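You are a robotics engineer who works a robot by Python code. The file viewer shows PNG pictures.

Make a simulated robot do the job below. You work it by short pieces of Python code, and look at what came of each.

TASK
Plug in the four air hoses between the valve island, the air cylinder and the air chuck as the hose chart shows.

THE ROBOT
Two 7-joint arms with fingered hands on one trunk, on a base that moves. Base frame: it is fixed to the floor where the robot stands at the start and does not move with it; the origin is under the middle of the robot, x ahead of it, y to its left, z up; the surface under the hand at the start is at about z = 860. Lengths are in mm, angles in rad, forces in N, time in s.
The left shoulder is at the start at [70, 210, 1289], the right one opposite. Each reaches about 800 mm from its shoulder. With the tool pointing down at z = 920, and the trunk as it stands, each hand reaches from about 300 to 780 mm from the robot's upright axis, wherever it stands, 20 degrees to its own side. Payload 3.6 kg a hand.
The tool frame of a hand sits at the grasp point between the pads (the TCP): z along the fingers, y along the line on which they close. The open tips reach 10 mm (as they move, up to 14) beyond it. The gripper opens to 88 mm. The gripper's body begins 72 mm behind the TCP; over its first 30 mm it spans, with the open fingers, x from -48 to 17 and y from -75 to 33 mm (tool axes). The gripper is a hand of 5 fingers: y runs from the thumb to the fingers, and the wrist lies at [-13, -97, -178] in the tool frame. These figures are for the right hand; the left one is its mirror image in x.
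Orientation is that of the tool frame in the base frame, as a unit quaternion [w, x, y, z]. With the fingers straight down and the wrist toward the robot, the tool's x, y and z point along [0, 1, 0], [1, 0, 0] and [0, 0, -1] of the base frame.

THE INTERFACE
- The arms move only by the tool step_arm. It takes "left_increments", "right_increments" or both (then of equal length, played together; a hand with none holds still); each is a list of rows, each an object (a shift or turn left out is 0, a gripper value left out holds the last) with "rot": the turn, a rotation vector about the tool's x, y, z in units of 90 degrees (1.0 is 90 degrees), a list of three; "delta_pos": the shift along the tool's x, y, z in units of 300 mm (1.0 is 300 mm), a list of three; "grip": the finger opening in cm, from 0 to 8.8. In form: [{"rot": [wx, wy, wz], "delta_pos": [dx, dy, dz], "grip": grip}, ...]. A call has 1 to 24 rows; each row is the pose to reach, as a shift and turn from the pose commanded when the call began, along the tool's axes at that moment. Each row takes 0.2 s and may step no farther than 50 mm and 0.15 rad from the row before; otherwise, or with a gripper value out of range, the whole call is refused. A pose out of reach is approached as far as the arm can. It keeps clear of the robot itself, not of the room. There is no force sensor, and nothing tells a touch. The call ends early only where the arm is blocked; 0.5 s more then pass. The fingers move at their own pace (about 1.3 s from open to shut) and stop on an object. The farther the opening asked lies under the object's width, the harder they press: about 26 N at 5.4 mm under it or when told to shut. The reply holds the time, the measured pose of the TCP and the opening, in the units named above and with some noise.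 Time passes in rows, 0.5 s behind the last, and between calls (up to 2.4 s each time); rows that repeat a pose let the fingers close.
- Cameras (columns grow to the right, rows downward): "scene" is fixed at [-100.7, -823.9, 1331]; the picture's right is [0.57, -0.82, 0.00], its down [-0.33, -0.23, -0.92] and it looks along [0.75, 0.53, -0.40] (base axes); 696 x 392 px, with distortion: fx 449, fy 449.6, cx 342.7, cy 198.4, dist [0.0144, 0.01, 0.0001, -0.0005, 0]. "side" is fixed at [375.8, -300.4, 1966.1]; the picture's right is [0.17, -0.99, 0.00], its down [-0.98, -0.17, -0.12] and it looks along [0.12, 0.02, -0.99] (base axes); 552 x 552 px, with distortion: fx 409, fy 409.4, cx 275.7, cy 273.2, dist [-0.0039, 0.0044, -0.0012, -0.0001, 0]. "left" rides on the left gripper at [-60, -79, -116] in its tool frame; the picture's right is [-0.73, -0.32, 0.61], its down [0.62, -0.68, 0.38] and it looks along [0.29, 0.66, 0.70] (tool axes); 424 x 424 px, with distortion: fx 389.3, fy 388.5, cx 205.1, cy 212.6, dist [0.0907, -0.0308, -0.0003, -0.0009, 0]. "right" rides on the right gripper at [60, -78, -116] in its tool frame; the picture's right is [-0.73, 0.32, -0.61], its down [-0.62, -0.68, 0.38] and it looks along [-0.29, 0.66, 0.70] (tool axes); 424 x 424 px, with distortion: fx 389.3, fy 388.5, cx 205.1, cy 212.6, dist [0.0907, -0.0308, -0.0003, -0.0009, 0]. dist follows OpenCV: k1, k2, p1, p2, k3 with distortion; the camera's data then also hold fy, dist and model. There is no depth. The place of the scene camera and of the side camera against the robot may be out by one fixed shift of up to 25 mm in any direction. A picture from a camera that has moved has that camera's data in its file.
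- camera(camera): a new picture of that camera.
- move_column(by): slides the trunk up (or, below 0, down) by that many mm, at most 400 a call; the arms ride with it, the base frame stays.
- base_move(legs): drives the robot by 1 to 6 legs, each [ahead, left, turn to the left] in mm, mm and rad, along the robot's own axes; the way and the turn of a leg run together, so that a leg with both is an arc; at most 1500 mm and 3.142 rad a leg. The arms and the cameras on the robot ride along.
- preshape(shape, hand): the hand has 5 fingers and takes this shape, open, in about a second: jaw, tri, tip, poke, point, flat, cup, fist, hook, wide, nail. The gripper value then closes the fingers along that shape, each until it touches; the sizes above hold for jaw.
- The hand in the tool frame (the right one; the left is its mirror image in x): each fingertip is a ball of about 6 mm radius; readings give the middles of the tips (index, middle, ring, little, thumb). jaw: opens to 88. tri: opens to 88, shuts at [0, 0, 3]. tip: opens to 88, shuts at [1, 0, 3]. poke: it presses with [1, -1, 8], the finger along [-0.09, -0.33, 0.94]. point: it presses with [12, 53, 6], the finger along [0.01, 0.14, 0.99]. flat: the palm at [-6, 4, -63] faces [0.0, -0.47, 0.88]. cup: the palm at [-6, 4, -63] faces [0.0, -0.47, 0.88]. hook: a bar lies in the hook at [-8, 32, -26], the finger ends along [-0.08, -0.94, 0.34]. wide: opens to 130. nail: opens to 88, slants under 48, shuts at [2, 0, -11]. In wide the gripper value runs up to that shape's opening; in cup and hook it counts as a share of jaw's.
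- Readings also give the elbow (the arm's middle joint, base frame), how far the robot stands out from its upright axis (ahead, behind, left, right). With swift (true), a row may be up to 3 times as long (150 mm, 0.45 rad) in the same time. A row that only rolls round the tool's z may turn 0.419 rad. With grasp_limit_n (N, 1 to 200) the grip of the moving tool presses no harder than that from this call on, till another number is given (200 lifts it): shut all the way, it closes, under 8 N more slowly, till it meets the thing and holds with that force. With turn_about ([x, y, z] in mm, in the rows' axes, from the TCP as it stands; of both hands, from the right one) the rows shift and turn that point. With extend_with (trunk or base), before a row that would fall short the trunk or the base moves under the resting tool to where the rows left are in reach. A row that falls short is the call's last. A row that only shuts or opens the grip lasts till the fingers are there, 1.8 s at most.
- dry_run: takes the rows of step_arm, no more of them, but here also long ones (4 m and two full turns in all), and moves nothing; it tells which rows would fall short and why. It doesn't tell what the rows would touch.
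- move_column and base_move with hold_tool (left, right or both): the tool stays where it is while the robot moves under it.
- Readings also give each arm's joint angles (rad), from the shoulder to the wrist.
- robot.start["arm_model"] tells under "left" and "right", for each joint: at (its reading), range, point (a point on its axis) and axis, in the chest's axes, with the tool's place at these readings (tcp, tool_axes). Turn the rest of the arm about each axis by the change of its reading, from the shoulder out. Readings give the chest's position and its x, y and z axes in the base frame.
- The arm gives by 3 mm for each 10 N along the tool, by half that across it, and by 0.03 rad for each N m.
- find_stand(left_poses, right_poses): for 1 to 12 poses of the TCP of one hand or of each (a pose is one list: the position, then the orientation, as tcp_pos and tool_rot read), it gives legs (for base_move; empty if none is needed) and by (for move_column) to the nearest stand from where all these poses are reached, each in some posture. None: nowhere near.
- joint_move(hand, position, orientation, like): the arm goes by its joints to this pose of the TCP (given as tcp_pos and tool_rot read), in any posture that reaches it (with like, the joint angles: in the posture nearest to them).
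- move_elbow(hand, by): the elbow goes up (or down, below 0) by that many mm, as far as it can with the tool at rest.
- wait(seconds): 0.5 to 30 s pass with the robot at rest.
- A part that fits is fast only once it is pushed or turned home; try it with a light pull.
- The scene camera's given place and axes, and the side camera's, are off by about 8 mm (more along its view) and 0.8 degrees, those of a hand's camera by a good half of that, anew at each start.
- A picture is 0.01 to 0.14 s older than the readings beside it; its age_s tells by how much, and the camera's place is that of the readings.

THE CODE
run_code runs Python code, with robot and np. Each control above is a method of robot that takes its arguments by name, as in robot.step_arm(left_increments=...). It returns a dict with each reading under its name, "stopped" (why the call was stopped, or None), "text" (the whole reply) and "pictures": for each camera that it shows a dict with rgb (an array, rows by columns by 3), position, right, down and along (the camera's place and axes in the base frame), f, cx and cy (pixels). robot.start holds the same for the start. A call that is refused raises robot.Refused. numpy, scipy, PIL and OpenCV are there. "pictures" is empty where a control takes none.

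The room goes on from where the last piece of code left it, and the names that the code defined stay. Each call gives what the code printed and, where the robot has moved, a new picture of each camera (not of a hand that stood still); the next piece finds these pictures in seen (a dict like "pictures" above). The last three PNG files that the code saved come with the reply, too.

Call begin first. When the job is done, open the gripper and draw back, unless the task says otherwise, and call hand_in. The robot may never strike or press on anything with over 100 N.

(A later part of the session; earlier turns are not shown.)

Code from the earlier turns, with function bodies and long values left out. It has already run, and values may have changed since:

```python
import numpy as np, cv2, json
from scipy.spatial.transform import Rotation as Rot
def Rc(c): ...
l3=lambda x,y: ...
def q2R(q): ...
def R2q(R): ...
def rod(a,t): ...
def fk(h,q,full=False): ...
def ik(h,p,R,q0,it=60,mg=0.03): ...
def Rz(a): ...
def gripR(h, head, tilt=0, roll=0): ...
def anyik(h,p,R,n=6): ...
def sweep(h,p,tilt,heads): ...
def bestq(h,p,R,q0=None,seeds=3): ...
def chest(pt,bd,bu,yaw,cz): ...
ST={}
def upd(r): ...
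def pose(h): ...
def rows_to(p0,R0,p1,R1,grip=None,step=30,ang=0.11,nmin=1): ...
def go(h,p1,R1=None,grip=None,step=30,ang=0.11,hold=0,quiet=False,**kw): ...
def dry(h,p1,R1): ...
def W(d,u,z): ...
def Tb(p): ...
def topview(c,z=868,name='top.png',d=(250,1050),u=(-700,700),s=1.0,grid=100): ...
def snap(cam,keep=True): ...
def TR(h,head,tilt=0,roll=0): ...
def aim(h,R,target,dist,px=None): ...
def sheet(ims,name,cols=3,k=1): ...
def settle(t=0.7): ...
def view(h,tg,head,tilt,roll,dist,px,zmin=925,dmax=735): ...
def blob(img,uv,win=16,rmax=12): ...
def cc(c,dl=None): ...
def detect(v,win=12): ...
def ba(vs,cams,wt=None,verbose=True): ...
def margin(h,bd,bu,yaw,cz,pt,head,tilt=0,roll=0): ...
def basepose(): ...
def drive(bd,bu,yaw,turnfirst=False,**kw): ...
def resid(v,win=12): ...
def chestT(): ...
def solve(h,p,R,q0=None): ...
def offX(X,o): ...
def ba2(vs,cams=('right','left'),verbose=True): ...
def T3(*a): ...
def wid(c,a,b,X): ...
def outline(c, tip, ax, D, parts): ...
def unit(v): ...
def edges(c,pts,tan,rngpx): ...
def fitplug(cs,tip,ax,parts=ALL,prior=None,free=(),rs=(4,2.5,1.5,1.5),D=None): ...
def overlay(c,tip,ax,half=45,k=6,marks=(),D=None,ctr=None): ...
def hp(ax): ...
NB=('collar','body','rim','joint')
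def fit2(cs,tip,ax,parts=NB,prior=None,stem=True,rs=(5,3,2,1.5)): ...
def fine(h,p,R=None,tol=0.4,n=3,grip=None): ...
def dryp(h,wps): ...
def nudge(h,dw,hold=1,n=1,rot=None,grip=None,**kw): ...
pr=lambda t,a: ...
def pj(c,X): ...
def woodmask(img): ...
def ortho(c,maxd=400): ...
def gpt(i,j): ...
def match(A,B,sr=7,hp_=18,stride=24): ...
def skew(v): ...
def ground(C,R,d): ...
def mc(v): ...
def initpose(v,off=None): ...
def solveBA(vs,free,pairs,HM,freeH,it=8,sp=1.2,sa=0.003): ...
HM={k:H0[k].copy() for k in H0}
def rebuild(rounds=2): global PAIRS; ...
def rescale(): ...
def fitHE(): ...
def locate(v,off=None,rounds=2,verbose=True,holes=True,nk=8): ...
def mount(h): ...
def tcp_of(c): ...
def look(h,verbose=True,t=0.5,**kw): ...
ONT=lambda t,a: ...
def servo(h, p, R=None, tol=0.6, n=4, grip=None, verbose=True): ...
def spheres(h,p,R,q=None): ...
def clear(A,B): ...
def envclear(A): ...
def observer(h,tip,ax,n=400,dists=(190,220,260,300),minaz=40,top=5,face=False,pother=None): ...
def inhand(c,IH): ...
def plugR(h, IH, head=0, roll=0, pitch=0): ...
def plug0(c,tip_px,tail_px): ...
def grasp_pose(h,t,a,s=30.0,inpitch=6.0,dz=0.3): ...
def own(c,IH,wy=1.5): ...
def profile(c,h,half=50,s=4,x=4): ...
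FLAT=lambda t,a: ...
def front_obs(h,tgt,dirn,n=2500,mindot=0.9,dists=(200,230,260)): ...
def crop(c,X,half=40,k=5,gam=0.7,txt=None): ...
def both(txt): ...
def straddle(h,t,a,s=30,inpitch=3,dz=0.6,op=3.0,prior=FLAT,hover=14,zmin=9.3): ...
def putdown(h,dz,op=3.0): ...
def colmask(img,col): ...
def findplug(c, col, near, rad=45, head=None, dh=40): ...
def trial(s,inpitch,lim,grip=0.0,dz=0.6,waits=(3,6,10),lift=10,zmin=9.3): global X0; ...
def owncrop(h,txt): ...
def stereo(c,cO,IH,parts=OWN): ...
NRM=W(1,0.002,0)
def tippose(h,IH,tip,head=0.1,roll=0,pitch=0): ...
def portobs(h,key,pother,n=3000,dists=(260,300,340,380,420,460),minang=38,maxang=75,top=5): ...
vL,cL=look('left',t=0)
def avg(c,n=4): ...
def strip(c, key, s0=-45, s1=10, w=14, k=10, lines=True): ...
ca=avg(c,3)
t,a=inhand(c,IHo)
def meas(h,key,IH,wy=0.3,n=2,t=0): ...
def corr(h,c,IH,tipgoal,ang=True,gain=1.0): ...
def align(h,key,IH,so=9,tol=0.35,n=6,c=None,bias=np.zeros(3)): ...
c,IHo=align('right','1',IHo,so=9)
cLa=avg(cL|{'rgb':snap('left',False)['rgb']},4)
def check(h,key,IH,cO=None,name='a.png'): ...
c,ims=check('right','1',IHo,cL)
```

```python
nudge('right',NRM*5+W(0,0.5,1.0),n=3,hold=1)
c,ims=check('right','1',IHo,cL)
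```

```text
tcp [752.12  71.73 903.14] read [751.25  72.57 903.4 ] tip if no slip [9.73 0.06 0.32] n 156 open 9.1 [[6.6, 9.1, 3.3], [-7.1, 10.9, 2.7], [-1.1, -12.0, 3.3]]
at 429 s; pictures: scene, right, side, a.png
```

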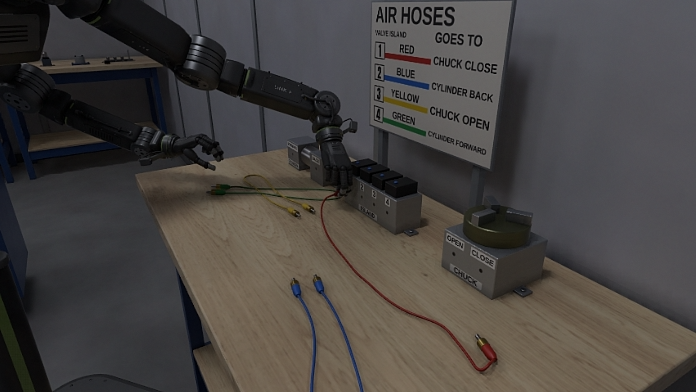

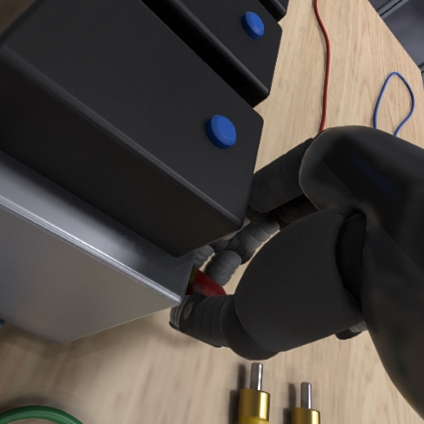

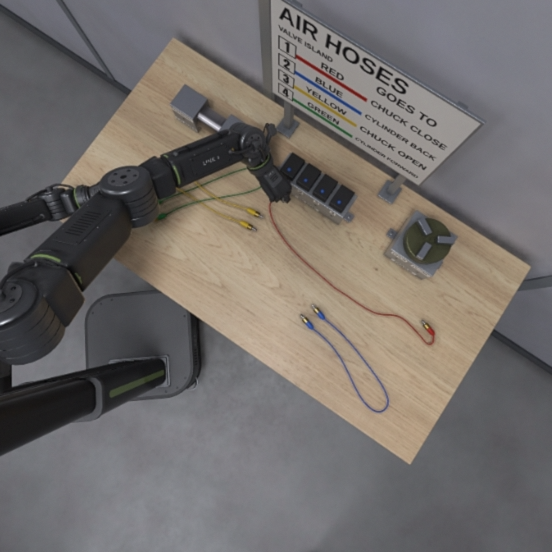

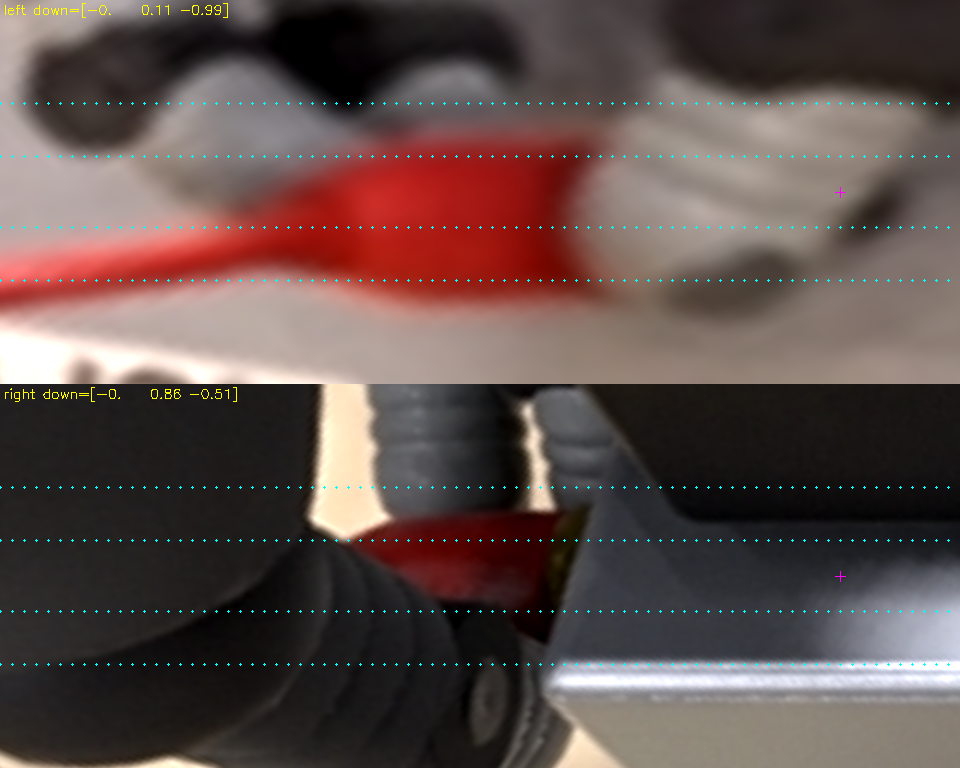

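```python
nudge('right',W(0,-0.5,1.8),n=1,hold=0)
nudge('right',NRM*4.5,n=2,hold=0,grip=0.0,grasp_limit_n=9)
c,ims=check('right','1',IHo,cL)
```

```text
tcp [754.95  71.89 904.8 ] read [754.08  74.08 905.7 ] tip if no slip [12.56  0.25  1.95] n 132 open 9.5 [[7.0, 7.9, 3.2], [-7.1, 10.3, 2.9], [-0.7, -11.9, 2.0]]
at 430 s; pictures: scene, side, a.png
```

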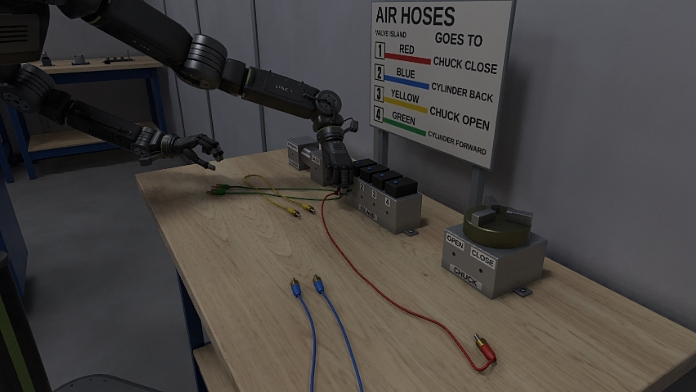

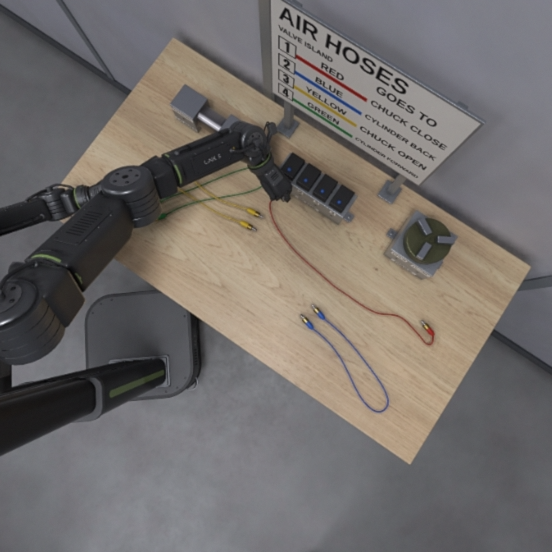

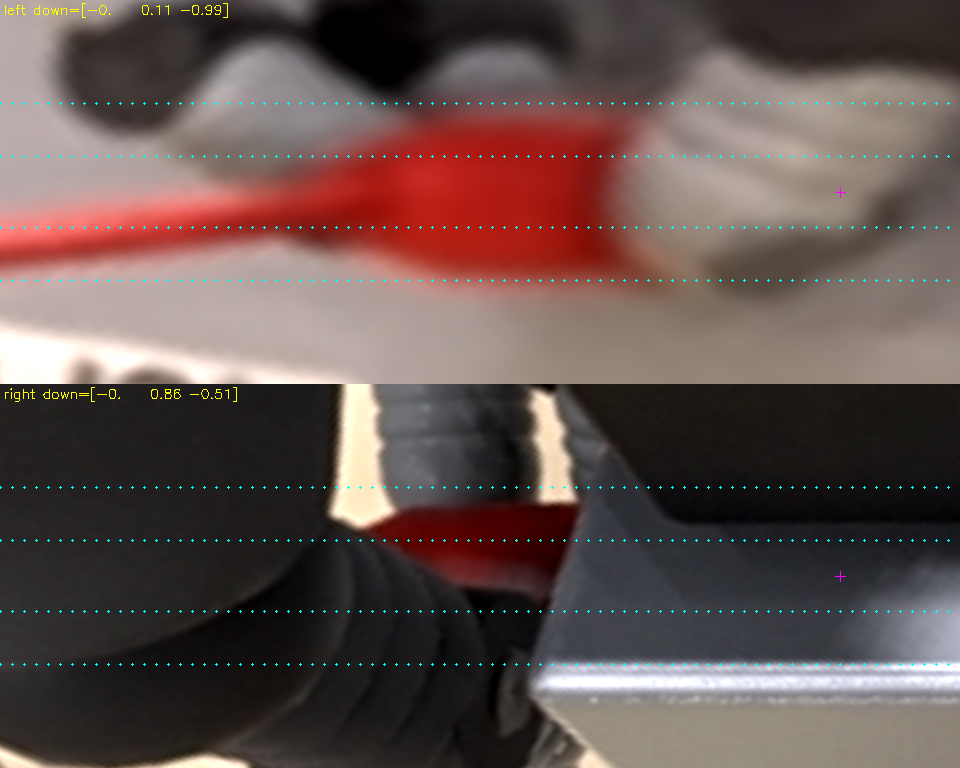

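```python
UL=W(0,1,0)
nudge('right',NRM*3.5+W(0,0,-0.3),rot=-UL*np.radians(5),n=2,hold=0,grip=0.0,grasp_limit_n=12)
c,ims=check('right','1',IHo,cL);print(hp(tcp_of(c)[1][:,0]))
```

```text
tcp [758.07  71.49 905.14] read [756.93  72.63 907.2 ] tip if no slip [15.63 -0.14  5.36] n 174 open 8.7 [[6.2, 8.0, 2.9], [-7.4, 10.3, 2.3], [-2.8, -10.6, 2.4]]
(np.float64(-8.6), np.float64(2.2))
at 431 s; pictures: scene, right, side, a.png
```

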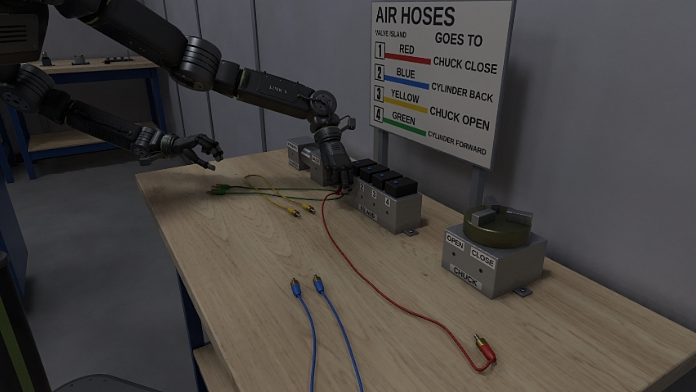

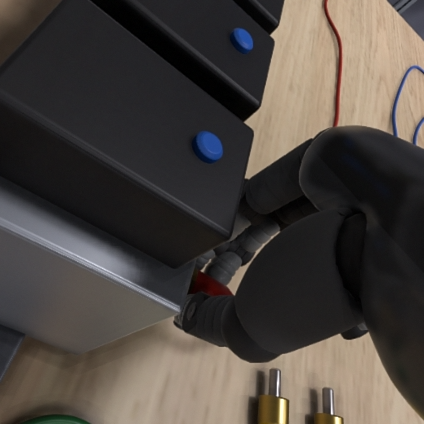

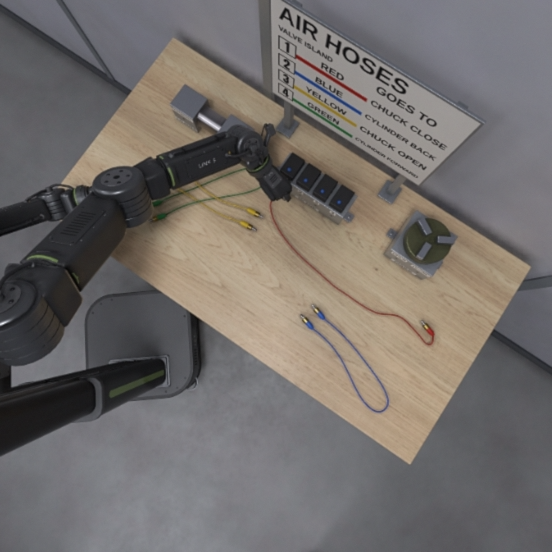

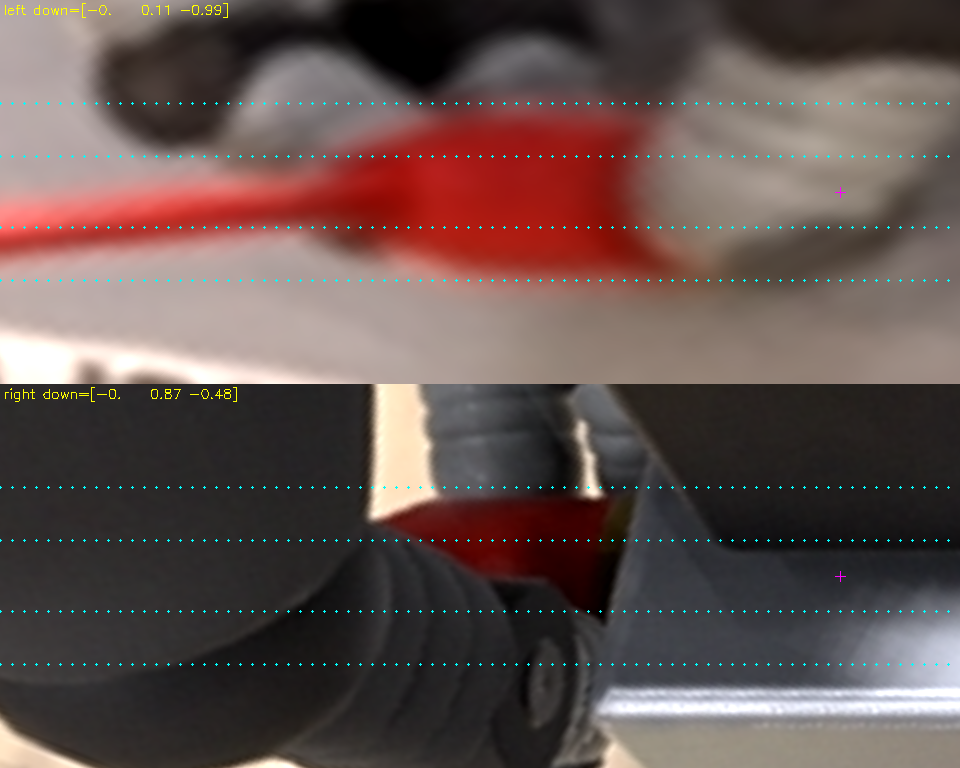

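```python
nudge('right',-NRM*1.5,hold=0);nudge('right',[0,0,0],grip=2.8,hold=1)
nudge('right',[0,0,22],n=2);nudge('right',-NRM*55,n=3)
go('right',W(705,60,915),TR('right',20,10,0),step=15)
def seat(h,key,parts=NB,n=3,depth=10):
    v=avg(snap(h,False),n);c=locate(v,verbose=False)
    t,a,e=fit2([c],HM[key]+NRM*depth,NRM,parts,prior=lambda t,a:list((np.cross(HM[key]-t,a))*3),stem=False,rs=(8,5,3,1.5))
    print('seat',key,'depth %.2f'%((t-HM[key])@NRM),hp(a),'e %.2f'%e,'n',v['n']);return c,t,a
settle();c,t,a=seat('right','1',('collar','body','joint'))
sheet([overlay(c,t,a,60,6),strip(c,'1',-60,10,16,10)],'a.png',2)
```

```text
right at [ 667.2 -236.4  915.3] err [0.8  1.36 0.3 ] [-0.04  0.12 -0.22] open 27.4 q [ 1.1  -0.04  2.    1.53 -1.05 -0.49  0.26]
seat 1 depth 9.06 (np.float64(-2.7), np.float64(-2.5)) e 0.04 n 411
at 438 s; pictures: scene, right, side, a.png
```

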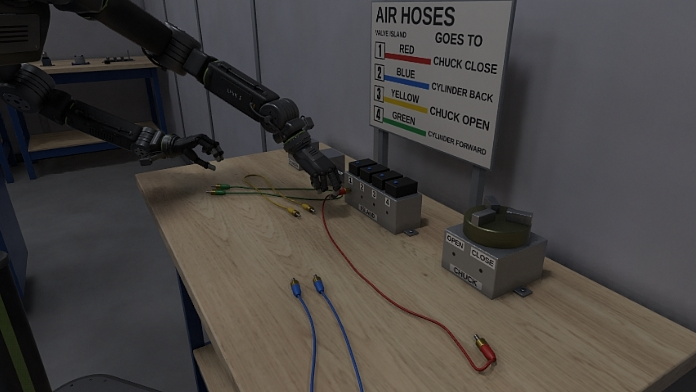

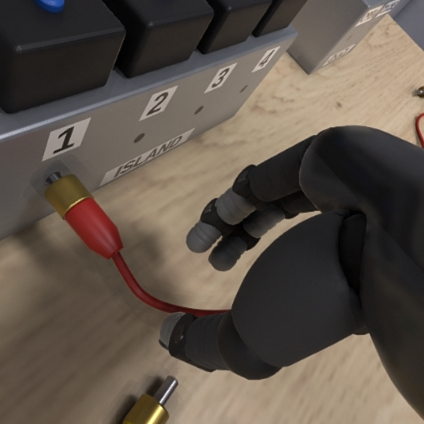

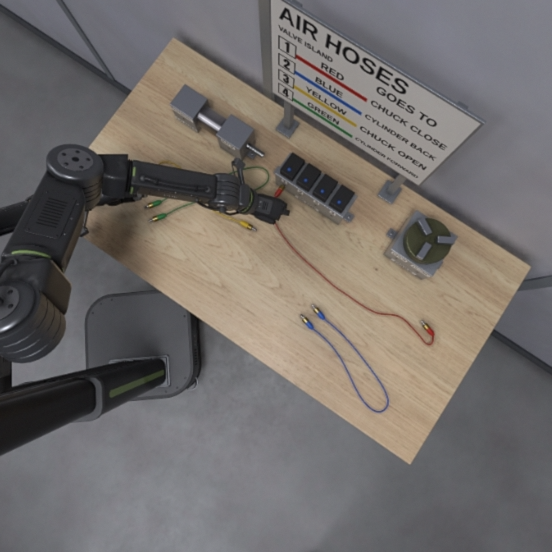

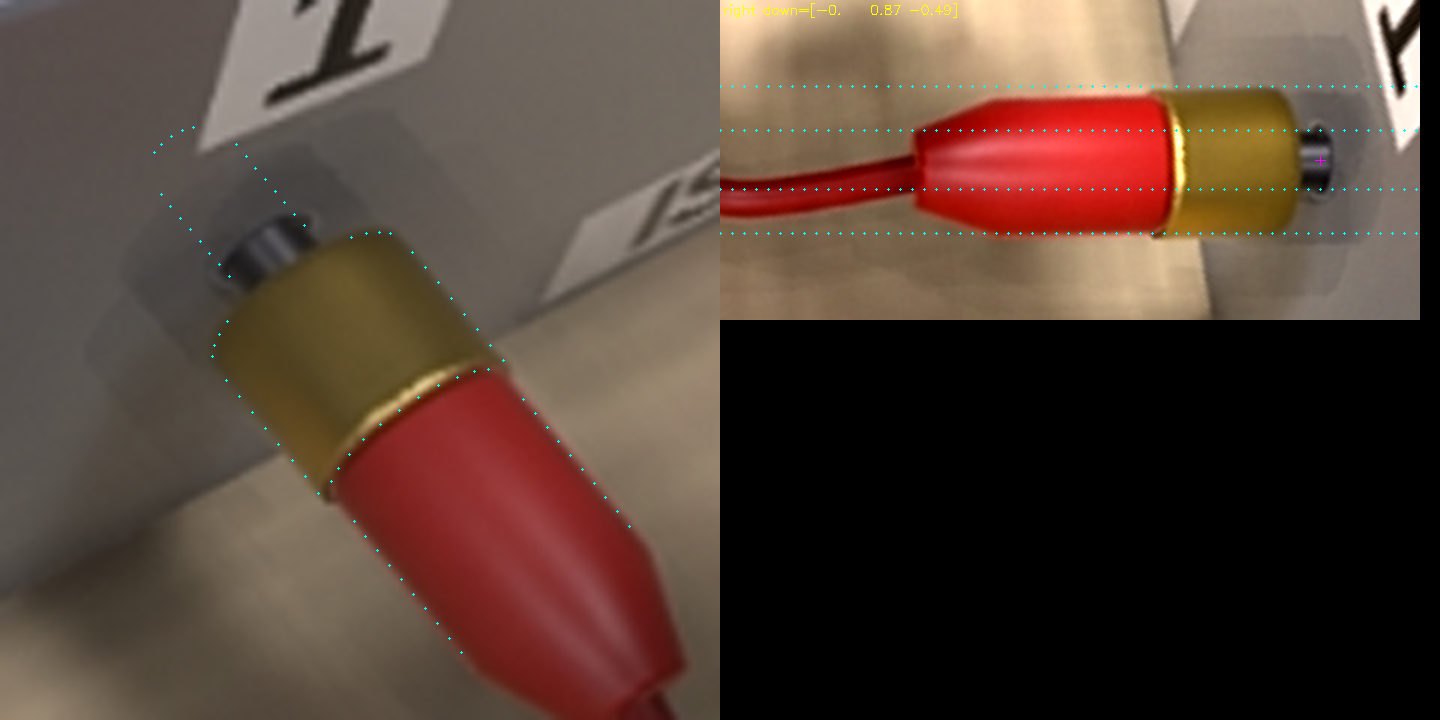

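```python
go('right',W(700,65,935),TR('right',10,8,0),step=15)
upd(robot.preshape(shape='tip',hand='right'));nudge('right',[0,0,0],grip=2.8,hold=2,grasp_limit_n=200);print(ST['right_fingertips'])
Rp=TR('right',2,8,0);gp=t-a*44-Rp[:,2]*3.0
go('right',gp+[0,0,22],Rp,step=15)
servo('right',gp+[0,0,14],Rp,tol=1.2,n=2)
v,c=servo('right',gp,Rp,tol=0.6,n=3)
c,ims=check('right','1',IHo,cL)
```

```text
right at [ 666.1 -231.5  934.5] err [ 2.17 -0.36 -0.5 ] [ 0.18 -0.24 -0.  ] open 27.4 q [ 1.28  0.    2.13  1.54 -1.52 -0.4   0.62]
[[-0.5, 19.8, 3.9], [-7.3, -3.5, -38.9], [-21.0, -6.5, -47.0], [-29.9, -7.0, -51.5], [-0.2, -20.6, 3.1]]
right at [ 704.2 -241.1  928.2] err [-2.53 -0.47 -0.2 ] [-0.05 -0.06 -0.05] open 25.8 q [ 1.16  0.04  1.95  1.27 -1.83 -0.64  1.2 ]
 servo [742.4   72.5  927.46] err [ 0.48  1.62 -7.06] [ 0.03  0.11 -0.09] 528
 servo [743.08  73.91 920.96] err [-0.2   0.2  -0.56] [ 0.01  0.11 -0.09] 478
 servo [743.07  73.88 920.93] err [ -0.19   0.23 -14.53] [ 0.03  0.1  -0.1 ] 497
 servo [742.72  73.59 906.95] err [ 0.16  0.52 -0.55] [-0.    0.14 -0.09] 455
 servo [742.74  74.63 906.7 ] err [ 0.14 -0.51 -0.3 ] [ 0.43 -0.21  0.42] 458
 servo [742.89  74.2  906.3 ] err [-0.01 -0.09  0.1 ] [ 0.03 -0.05 -0.08] 453
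tcp [742.89  74.2  906.32] read [740.75  74.38 906.8 ] tip if no slip [-0.72  9.17 10.  ] n 459 open 25.8 [[-0.5, 19.8, 3.9], [-7.3, -3.5, -38.9], [-0.2, -20.6, 3.1]]
at 448 s; pictures: scene, right, side, a.png
```

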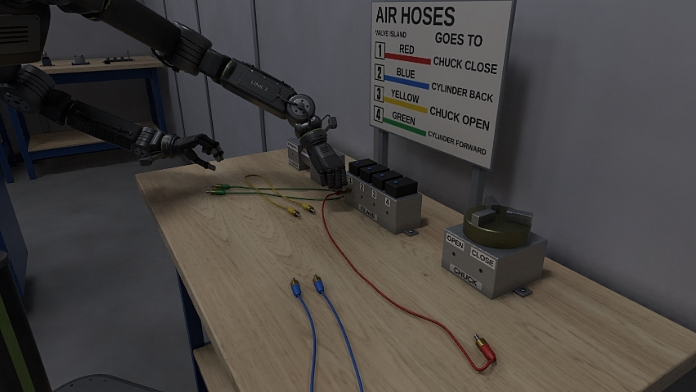

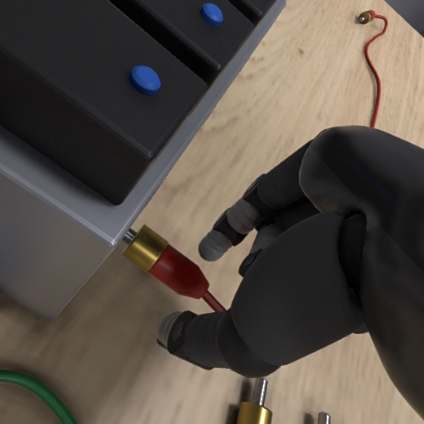

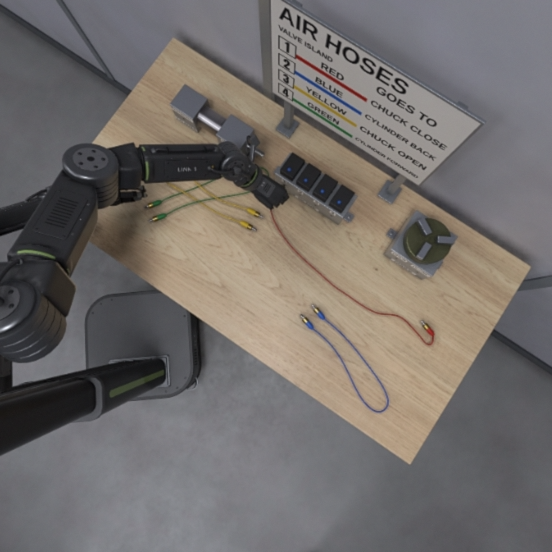

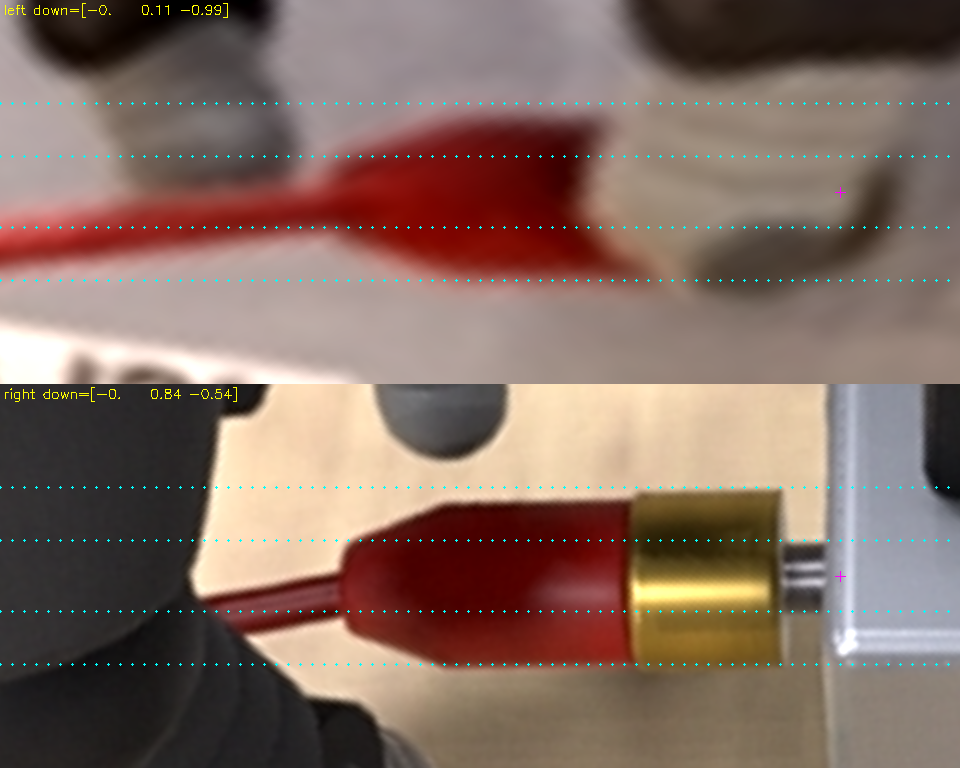

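```python
v,c=servo('right',W(742.5,72.9,903.2),Rp,tol=0.5,n=3)
nudge('right',[0,0,0],grip=0.0,hold=0,grasp_limit_n=20)
c,i1=check('right','1',IHo,cL,None)
nudge('right',NRM*8.5+W(0,-0.3,0.6),n=3,hold=0)
c,i2=check('right','1',IHo,cL,None)
sheet([i1[0],i2[0],i1[1],i2[1]],'a.png',2)
```

```text
servo [742.89  74.24 906.3 ] err [-0.39 -1.34 -3.1 ] [ 0.02 -0.05 -0.09] 455
 servo [741.87  73.13 902.23] err [ 0.63 -0.23  0.97] [ 0.01 -0.06 -0.09] 480
 servo [742.65  73.56 902.93] err [-0.15 -0.66  0.27] [ 0.03 -0.04 -0.08] 457
 servo [742.61  71.92 903.36] err [-0.11  0.98 -0.16] [-0.01 -0.03 -0.09] 440
tcp [741.53  71.48 903.21] read [740.84  72.01 904.1 ] tip if no slip [-2.06  6.42  6.87] n 537 open 6.9 [[1.2, 8.2, 3.3], [-6.9, -2.2, -44.7], [0.4, -9.2, 2.6]]
tcp [744.21  70.23 903.83] read [743.06  71.48 904.7 ] tip if no slip [0.67 5.02 7.34] n 469 open 7.1 [[1.2, 9.1, 2.6], [-7.0, -2.3, -50.2], [-2.5, -8.3, 0.9]]
at 455 s; pictures: scene, right, side, a.png
```

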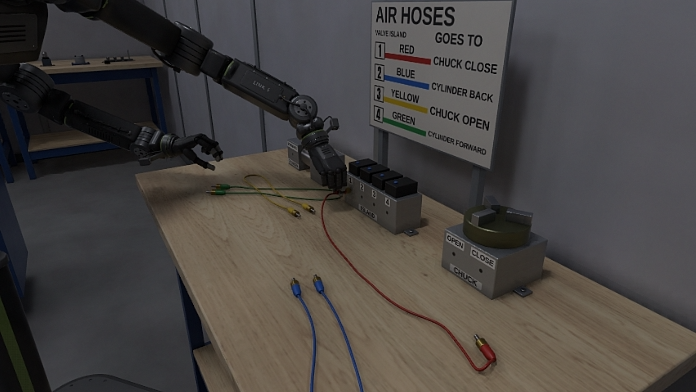

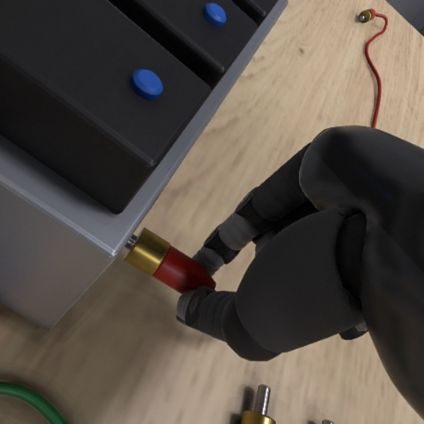

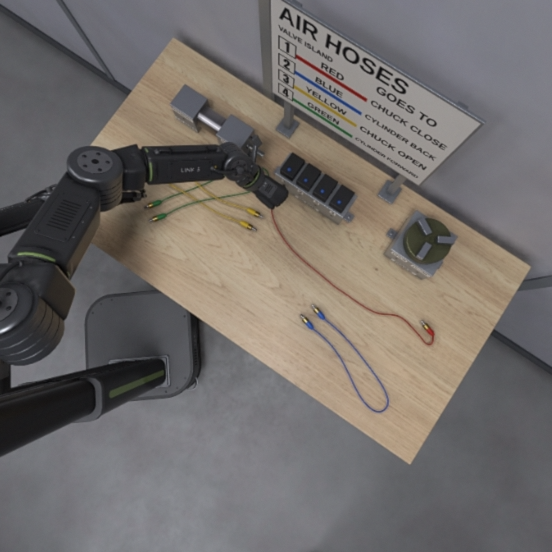

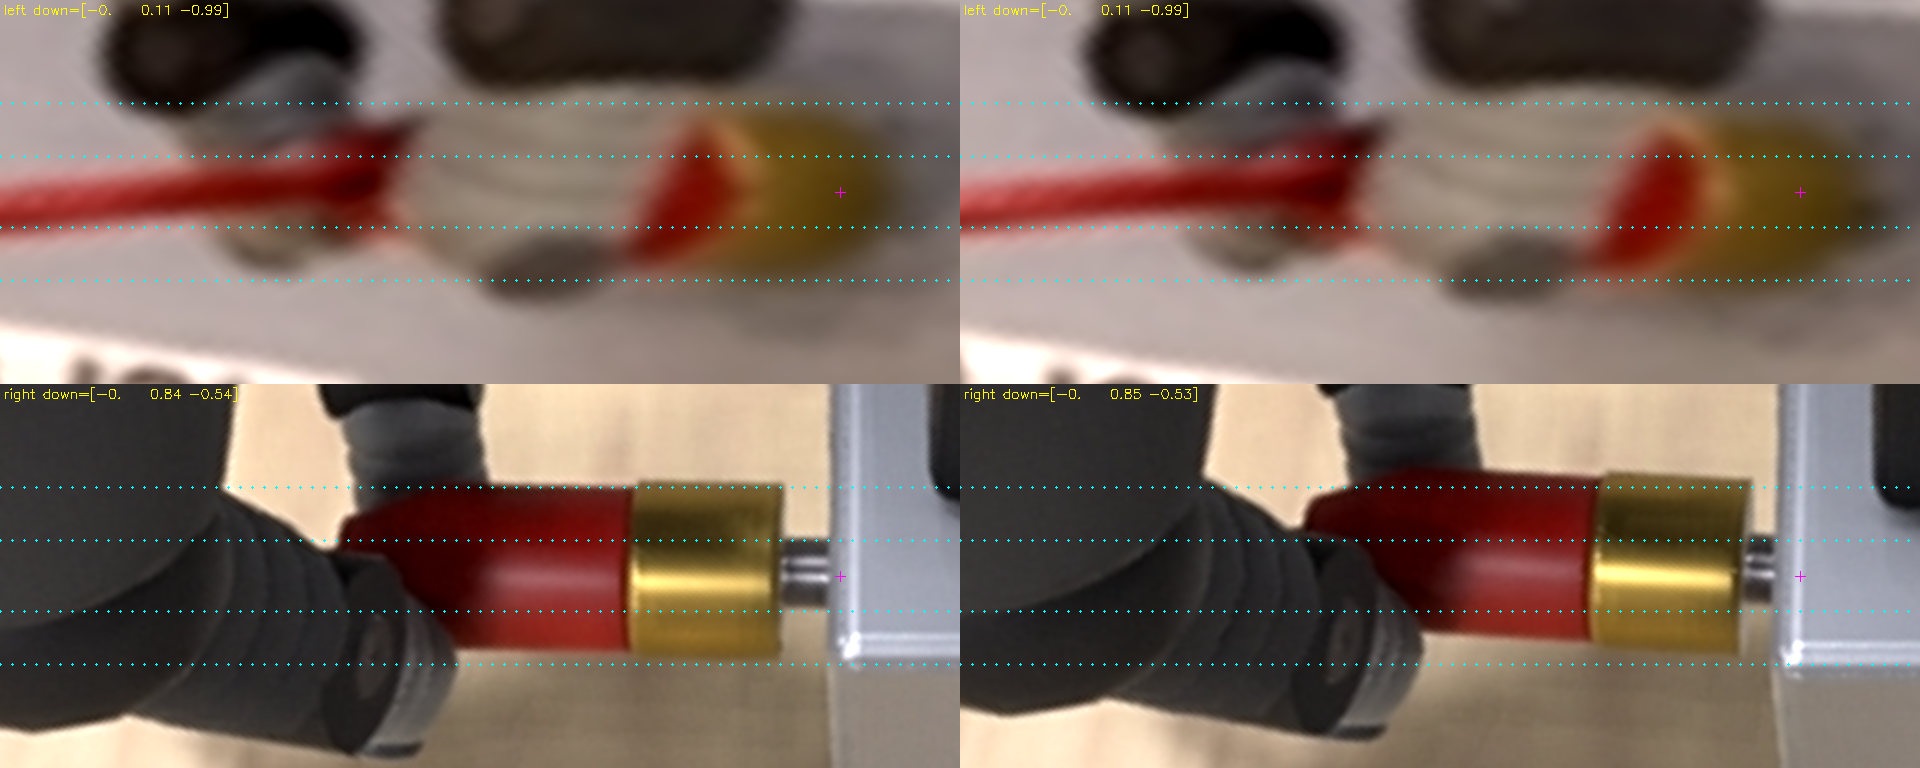

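```python
nudge('right',-NRM*7.5+W(0,1.0,0),n=2,hold=0);nudge('right',[0,0,0],grip=2.6,hold=1)
c,i0=check('right','1',IHo,None,None)
v,c=servo('right',W(751,72.5,903.6),Rp,tol=0.6,n=2)
nudge('right',[0,0,0],grip=0.0,hold=3,grasp_limit_n=5)
c,i1=check('right','1',IHo,None,None)
nudge('right',-NRM*3.0,n=2,hold=0)
c,i2=check('right','1',IHo,None,None)
nudge('right',-NRM*2.0,n=2,hold=0)
c,i3=check('right','1',IHo,None,None)
sheet(i0+i1+i2+i3,'a.png',2)
```

```text
tcp [743.33  72.11 904.64] read [742.13  74.24 905.3 ] tip if no slip [-0.28  6.97  8.53] n 456 open 26.7 [[-0.2, 18.5, 3.6], [-6.8, -2.3, -39.5], [0.0, -19.5, 2.6]]
 servo [743.26  72.08 904.63] err [ 7.74  0.42 -1.03] [-0.11  0.27  0.07] 456
 servo [750.74  73.59 904.06] err [ 0.26 -1.09 -0.46] [-0.1   0.08  0.12] 314
 servo [751.25  71.7  903.71] err [-0.25  0.8  -0.11] [-0.1   0.1   0.08] 296
tcp [751.24  71.56 903.42] read [749.68  72.63 904.2 ] tip if no slip [7.65 6.41 7.2 ] n 348 open 8.8 [[0.8, 10.0, 4.0], [-7.1, -2.7, -46.5], [0.4, -12.3, 1.2]]
tcp [750.4   71.88 902.91] read [748.95  73.28 902.6 ] tip if no slip [6.8  6.77 6.71] n 358 open 8.8 [[0.8, 10.0, 4.0], [-7.6, -3.0, -47.3], [0.9, -11.5, 2.2]]
tcp [747.87  71.01 903.86] read [746.25  74.14 904.4 ] tip if no slip [4.26 5.9  7.66] n 405 open 8.3 [[0.5, 8.5, 4.6], [-7.3, -1.6, -48.0], [1.9, -11.9, 3.0]]
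at 463 s; pictures: scene, right, side, a.png
```

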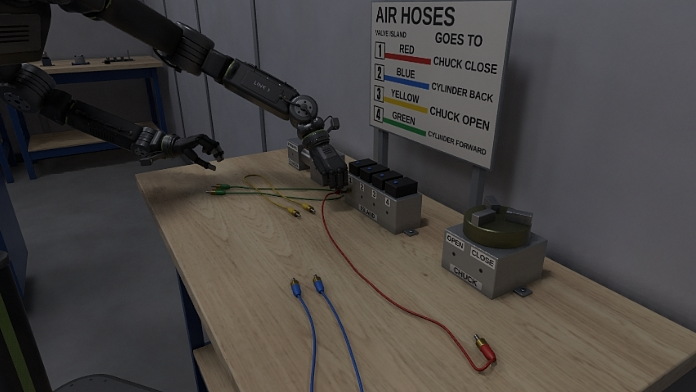

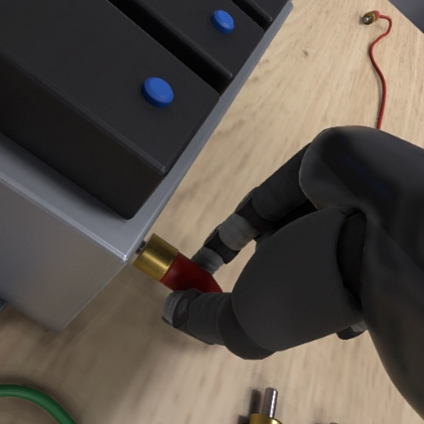

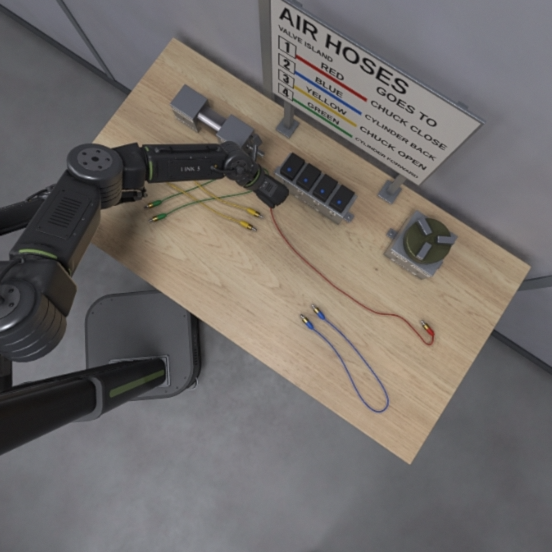

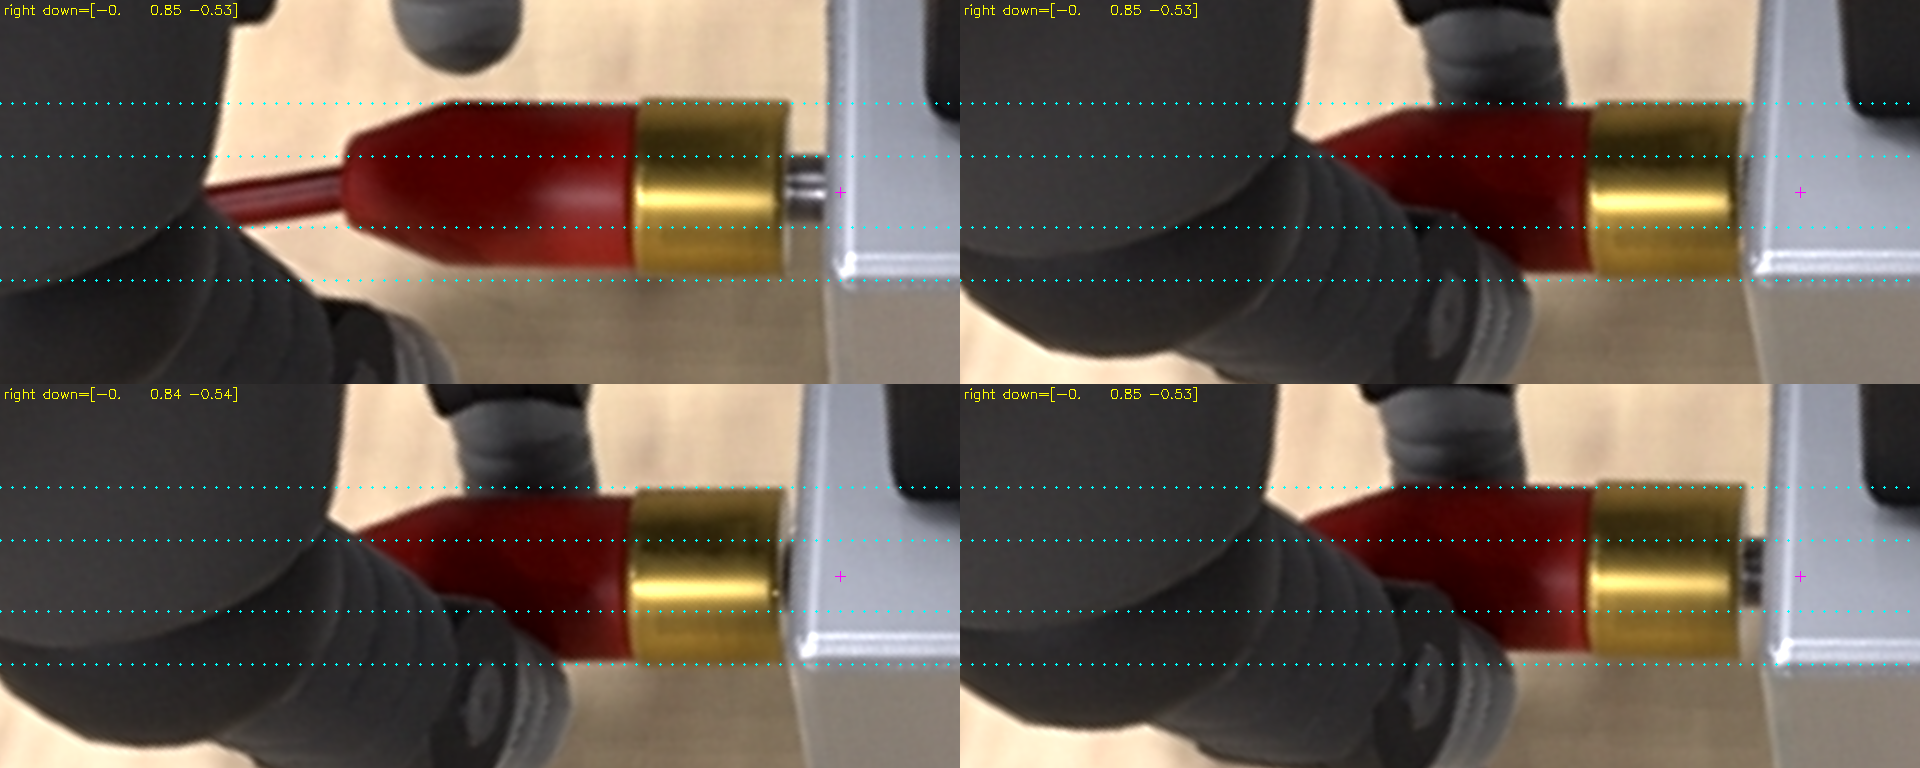

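```python
nudge('right',NRM*1.0,hold=0,grip=2.6);nudge('right',[0,0,0],grip=2.6,hold=1)
v,c=servo('right',W(742.5,72.8,903.4),Rp,tol=0.5,n=3)
nudge('right',[0,0,0],grip=0.0,hold=0,grasp_limit_n=24)
ims=[]
for k in range(3):
    pc=Tb(tcp_of(c)[0]) if k else np.array([0,72.6,903.6])
    nudge('right',NRM*(4.5 if k==0 else 3.0)+W(0,np.clip(72.8-pc[1],-1.5,1.5),np.clip(903.8-pc[2],-1,1)),n=2,hold=0)
    c,i1=check('right','1',IHo,cL,None);ims+=i1
nudge('right',-NRM*9.5,n=2,hold=0);nudge('right',[0,0,0],grip=2.6,hold=1)
c,i1=check('right','1',IHo,cL,None);ims+=i1
sheet(ims,'a.png',2)
```

```text
servo [747.83  70.23 903.87] err [-5.33  2.57 -0.47] [-0.09  0.08  0.09] 374
 servo [741.9   72.61 903.48] err [ 0.6   0.19 -0.08] [ 0.33 -0.2   0.09] 458
 servo [742.67  73.27 903.19] err [-0.17 -0.47  0.21] [-0.11 -0.04 -0.4 ] 463
 servo [742.83  72.74 903.84] err [-0.33  0.06 -0.44] [-0.09 -0.13  0.09] 458
tcp [742.91  72.38 903.24] read [741.65  73.36 904.4 ] tip if no slip [-0.61  7.09  6.73] n 486 open 6.1 [[1.5, 8.9, 4.0], [-7.1, -2.3, -48.3], [-1.0, -8.5, 2.8]]
tcp [744.1   72.66 903.44] read [743.5   73.66 903.3 ] tip if no slip [0.6  7.29 6.91] n 468 open 6.1 [[0.3, 9.8, 3.1], [-7.1, -2.3, -48.3], [-2.2, -6.9, 1.7]]
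tcp [744.88  72.74 903.59] read [742.79  73.77 904.4 ] tip if no slip [1.4  7.29 7.04] n 460 open 6.1 [[0.3, 9.8, 3.1], [-7.1, -2.3, -48.3], [-2.2, -6.9, 1.7]]
tcp [741.8   74.91 903.58] read [740.9   75.99 904.7 ] tip if no slip [-1.78  9.76  7.24] n 485 open 24.6 [[0.1, 19.2, 3.6], [-6.9, -3.6, -40.3], [-0.5, -18.7, 3.2]]
at 475 s; pictures: scene, right, side, a.png
```

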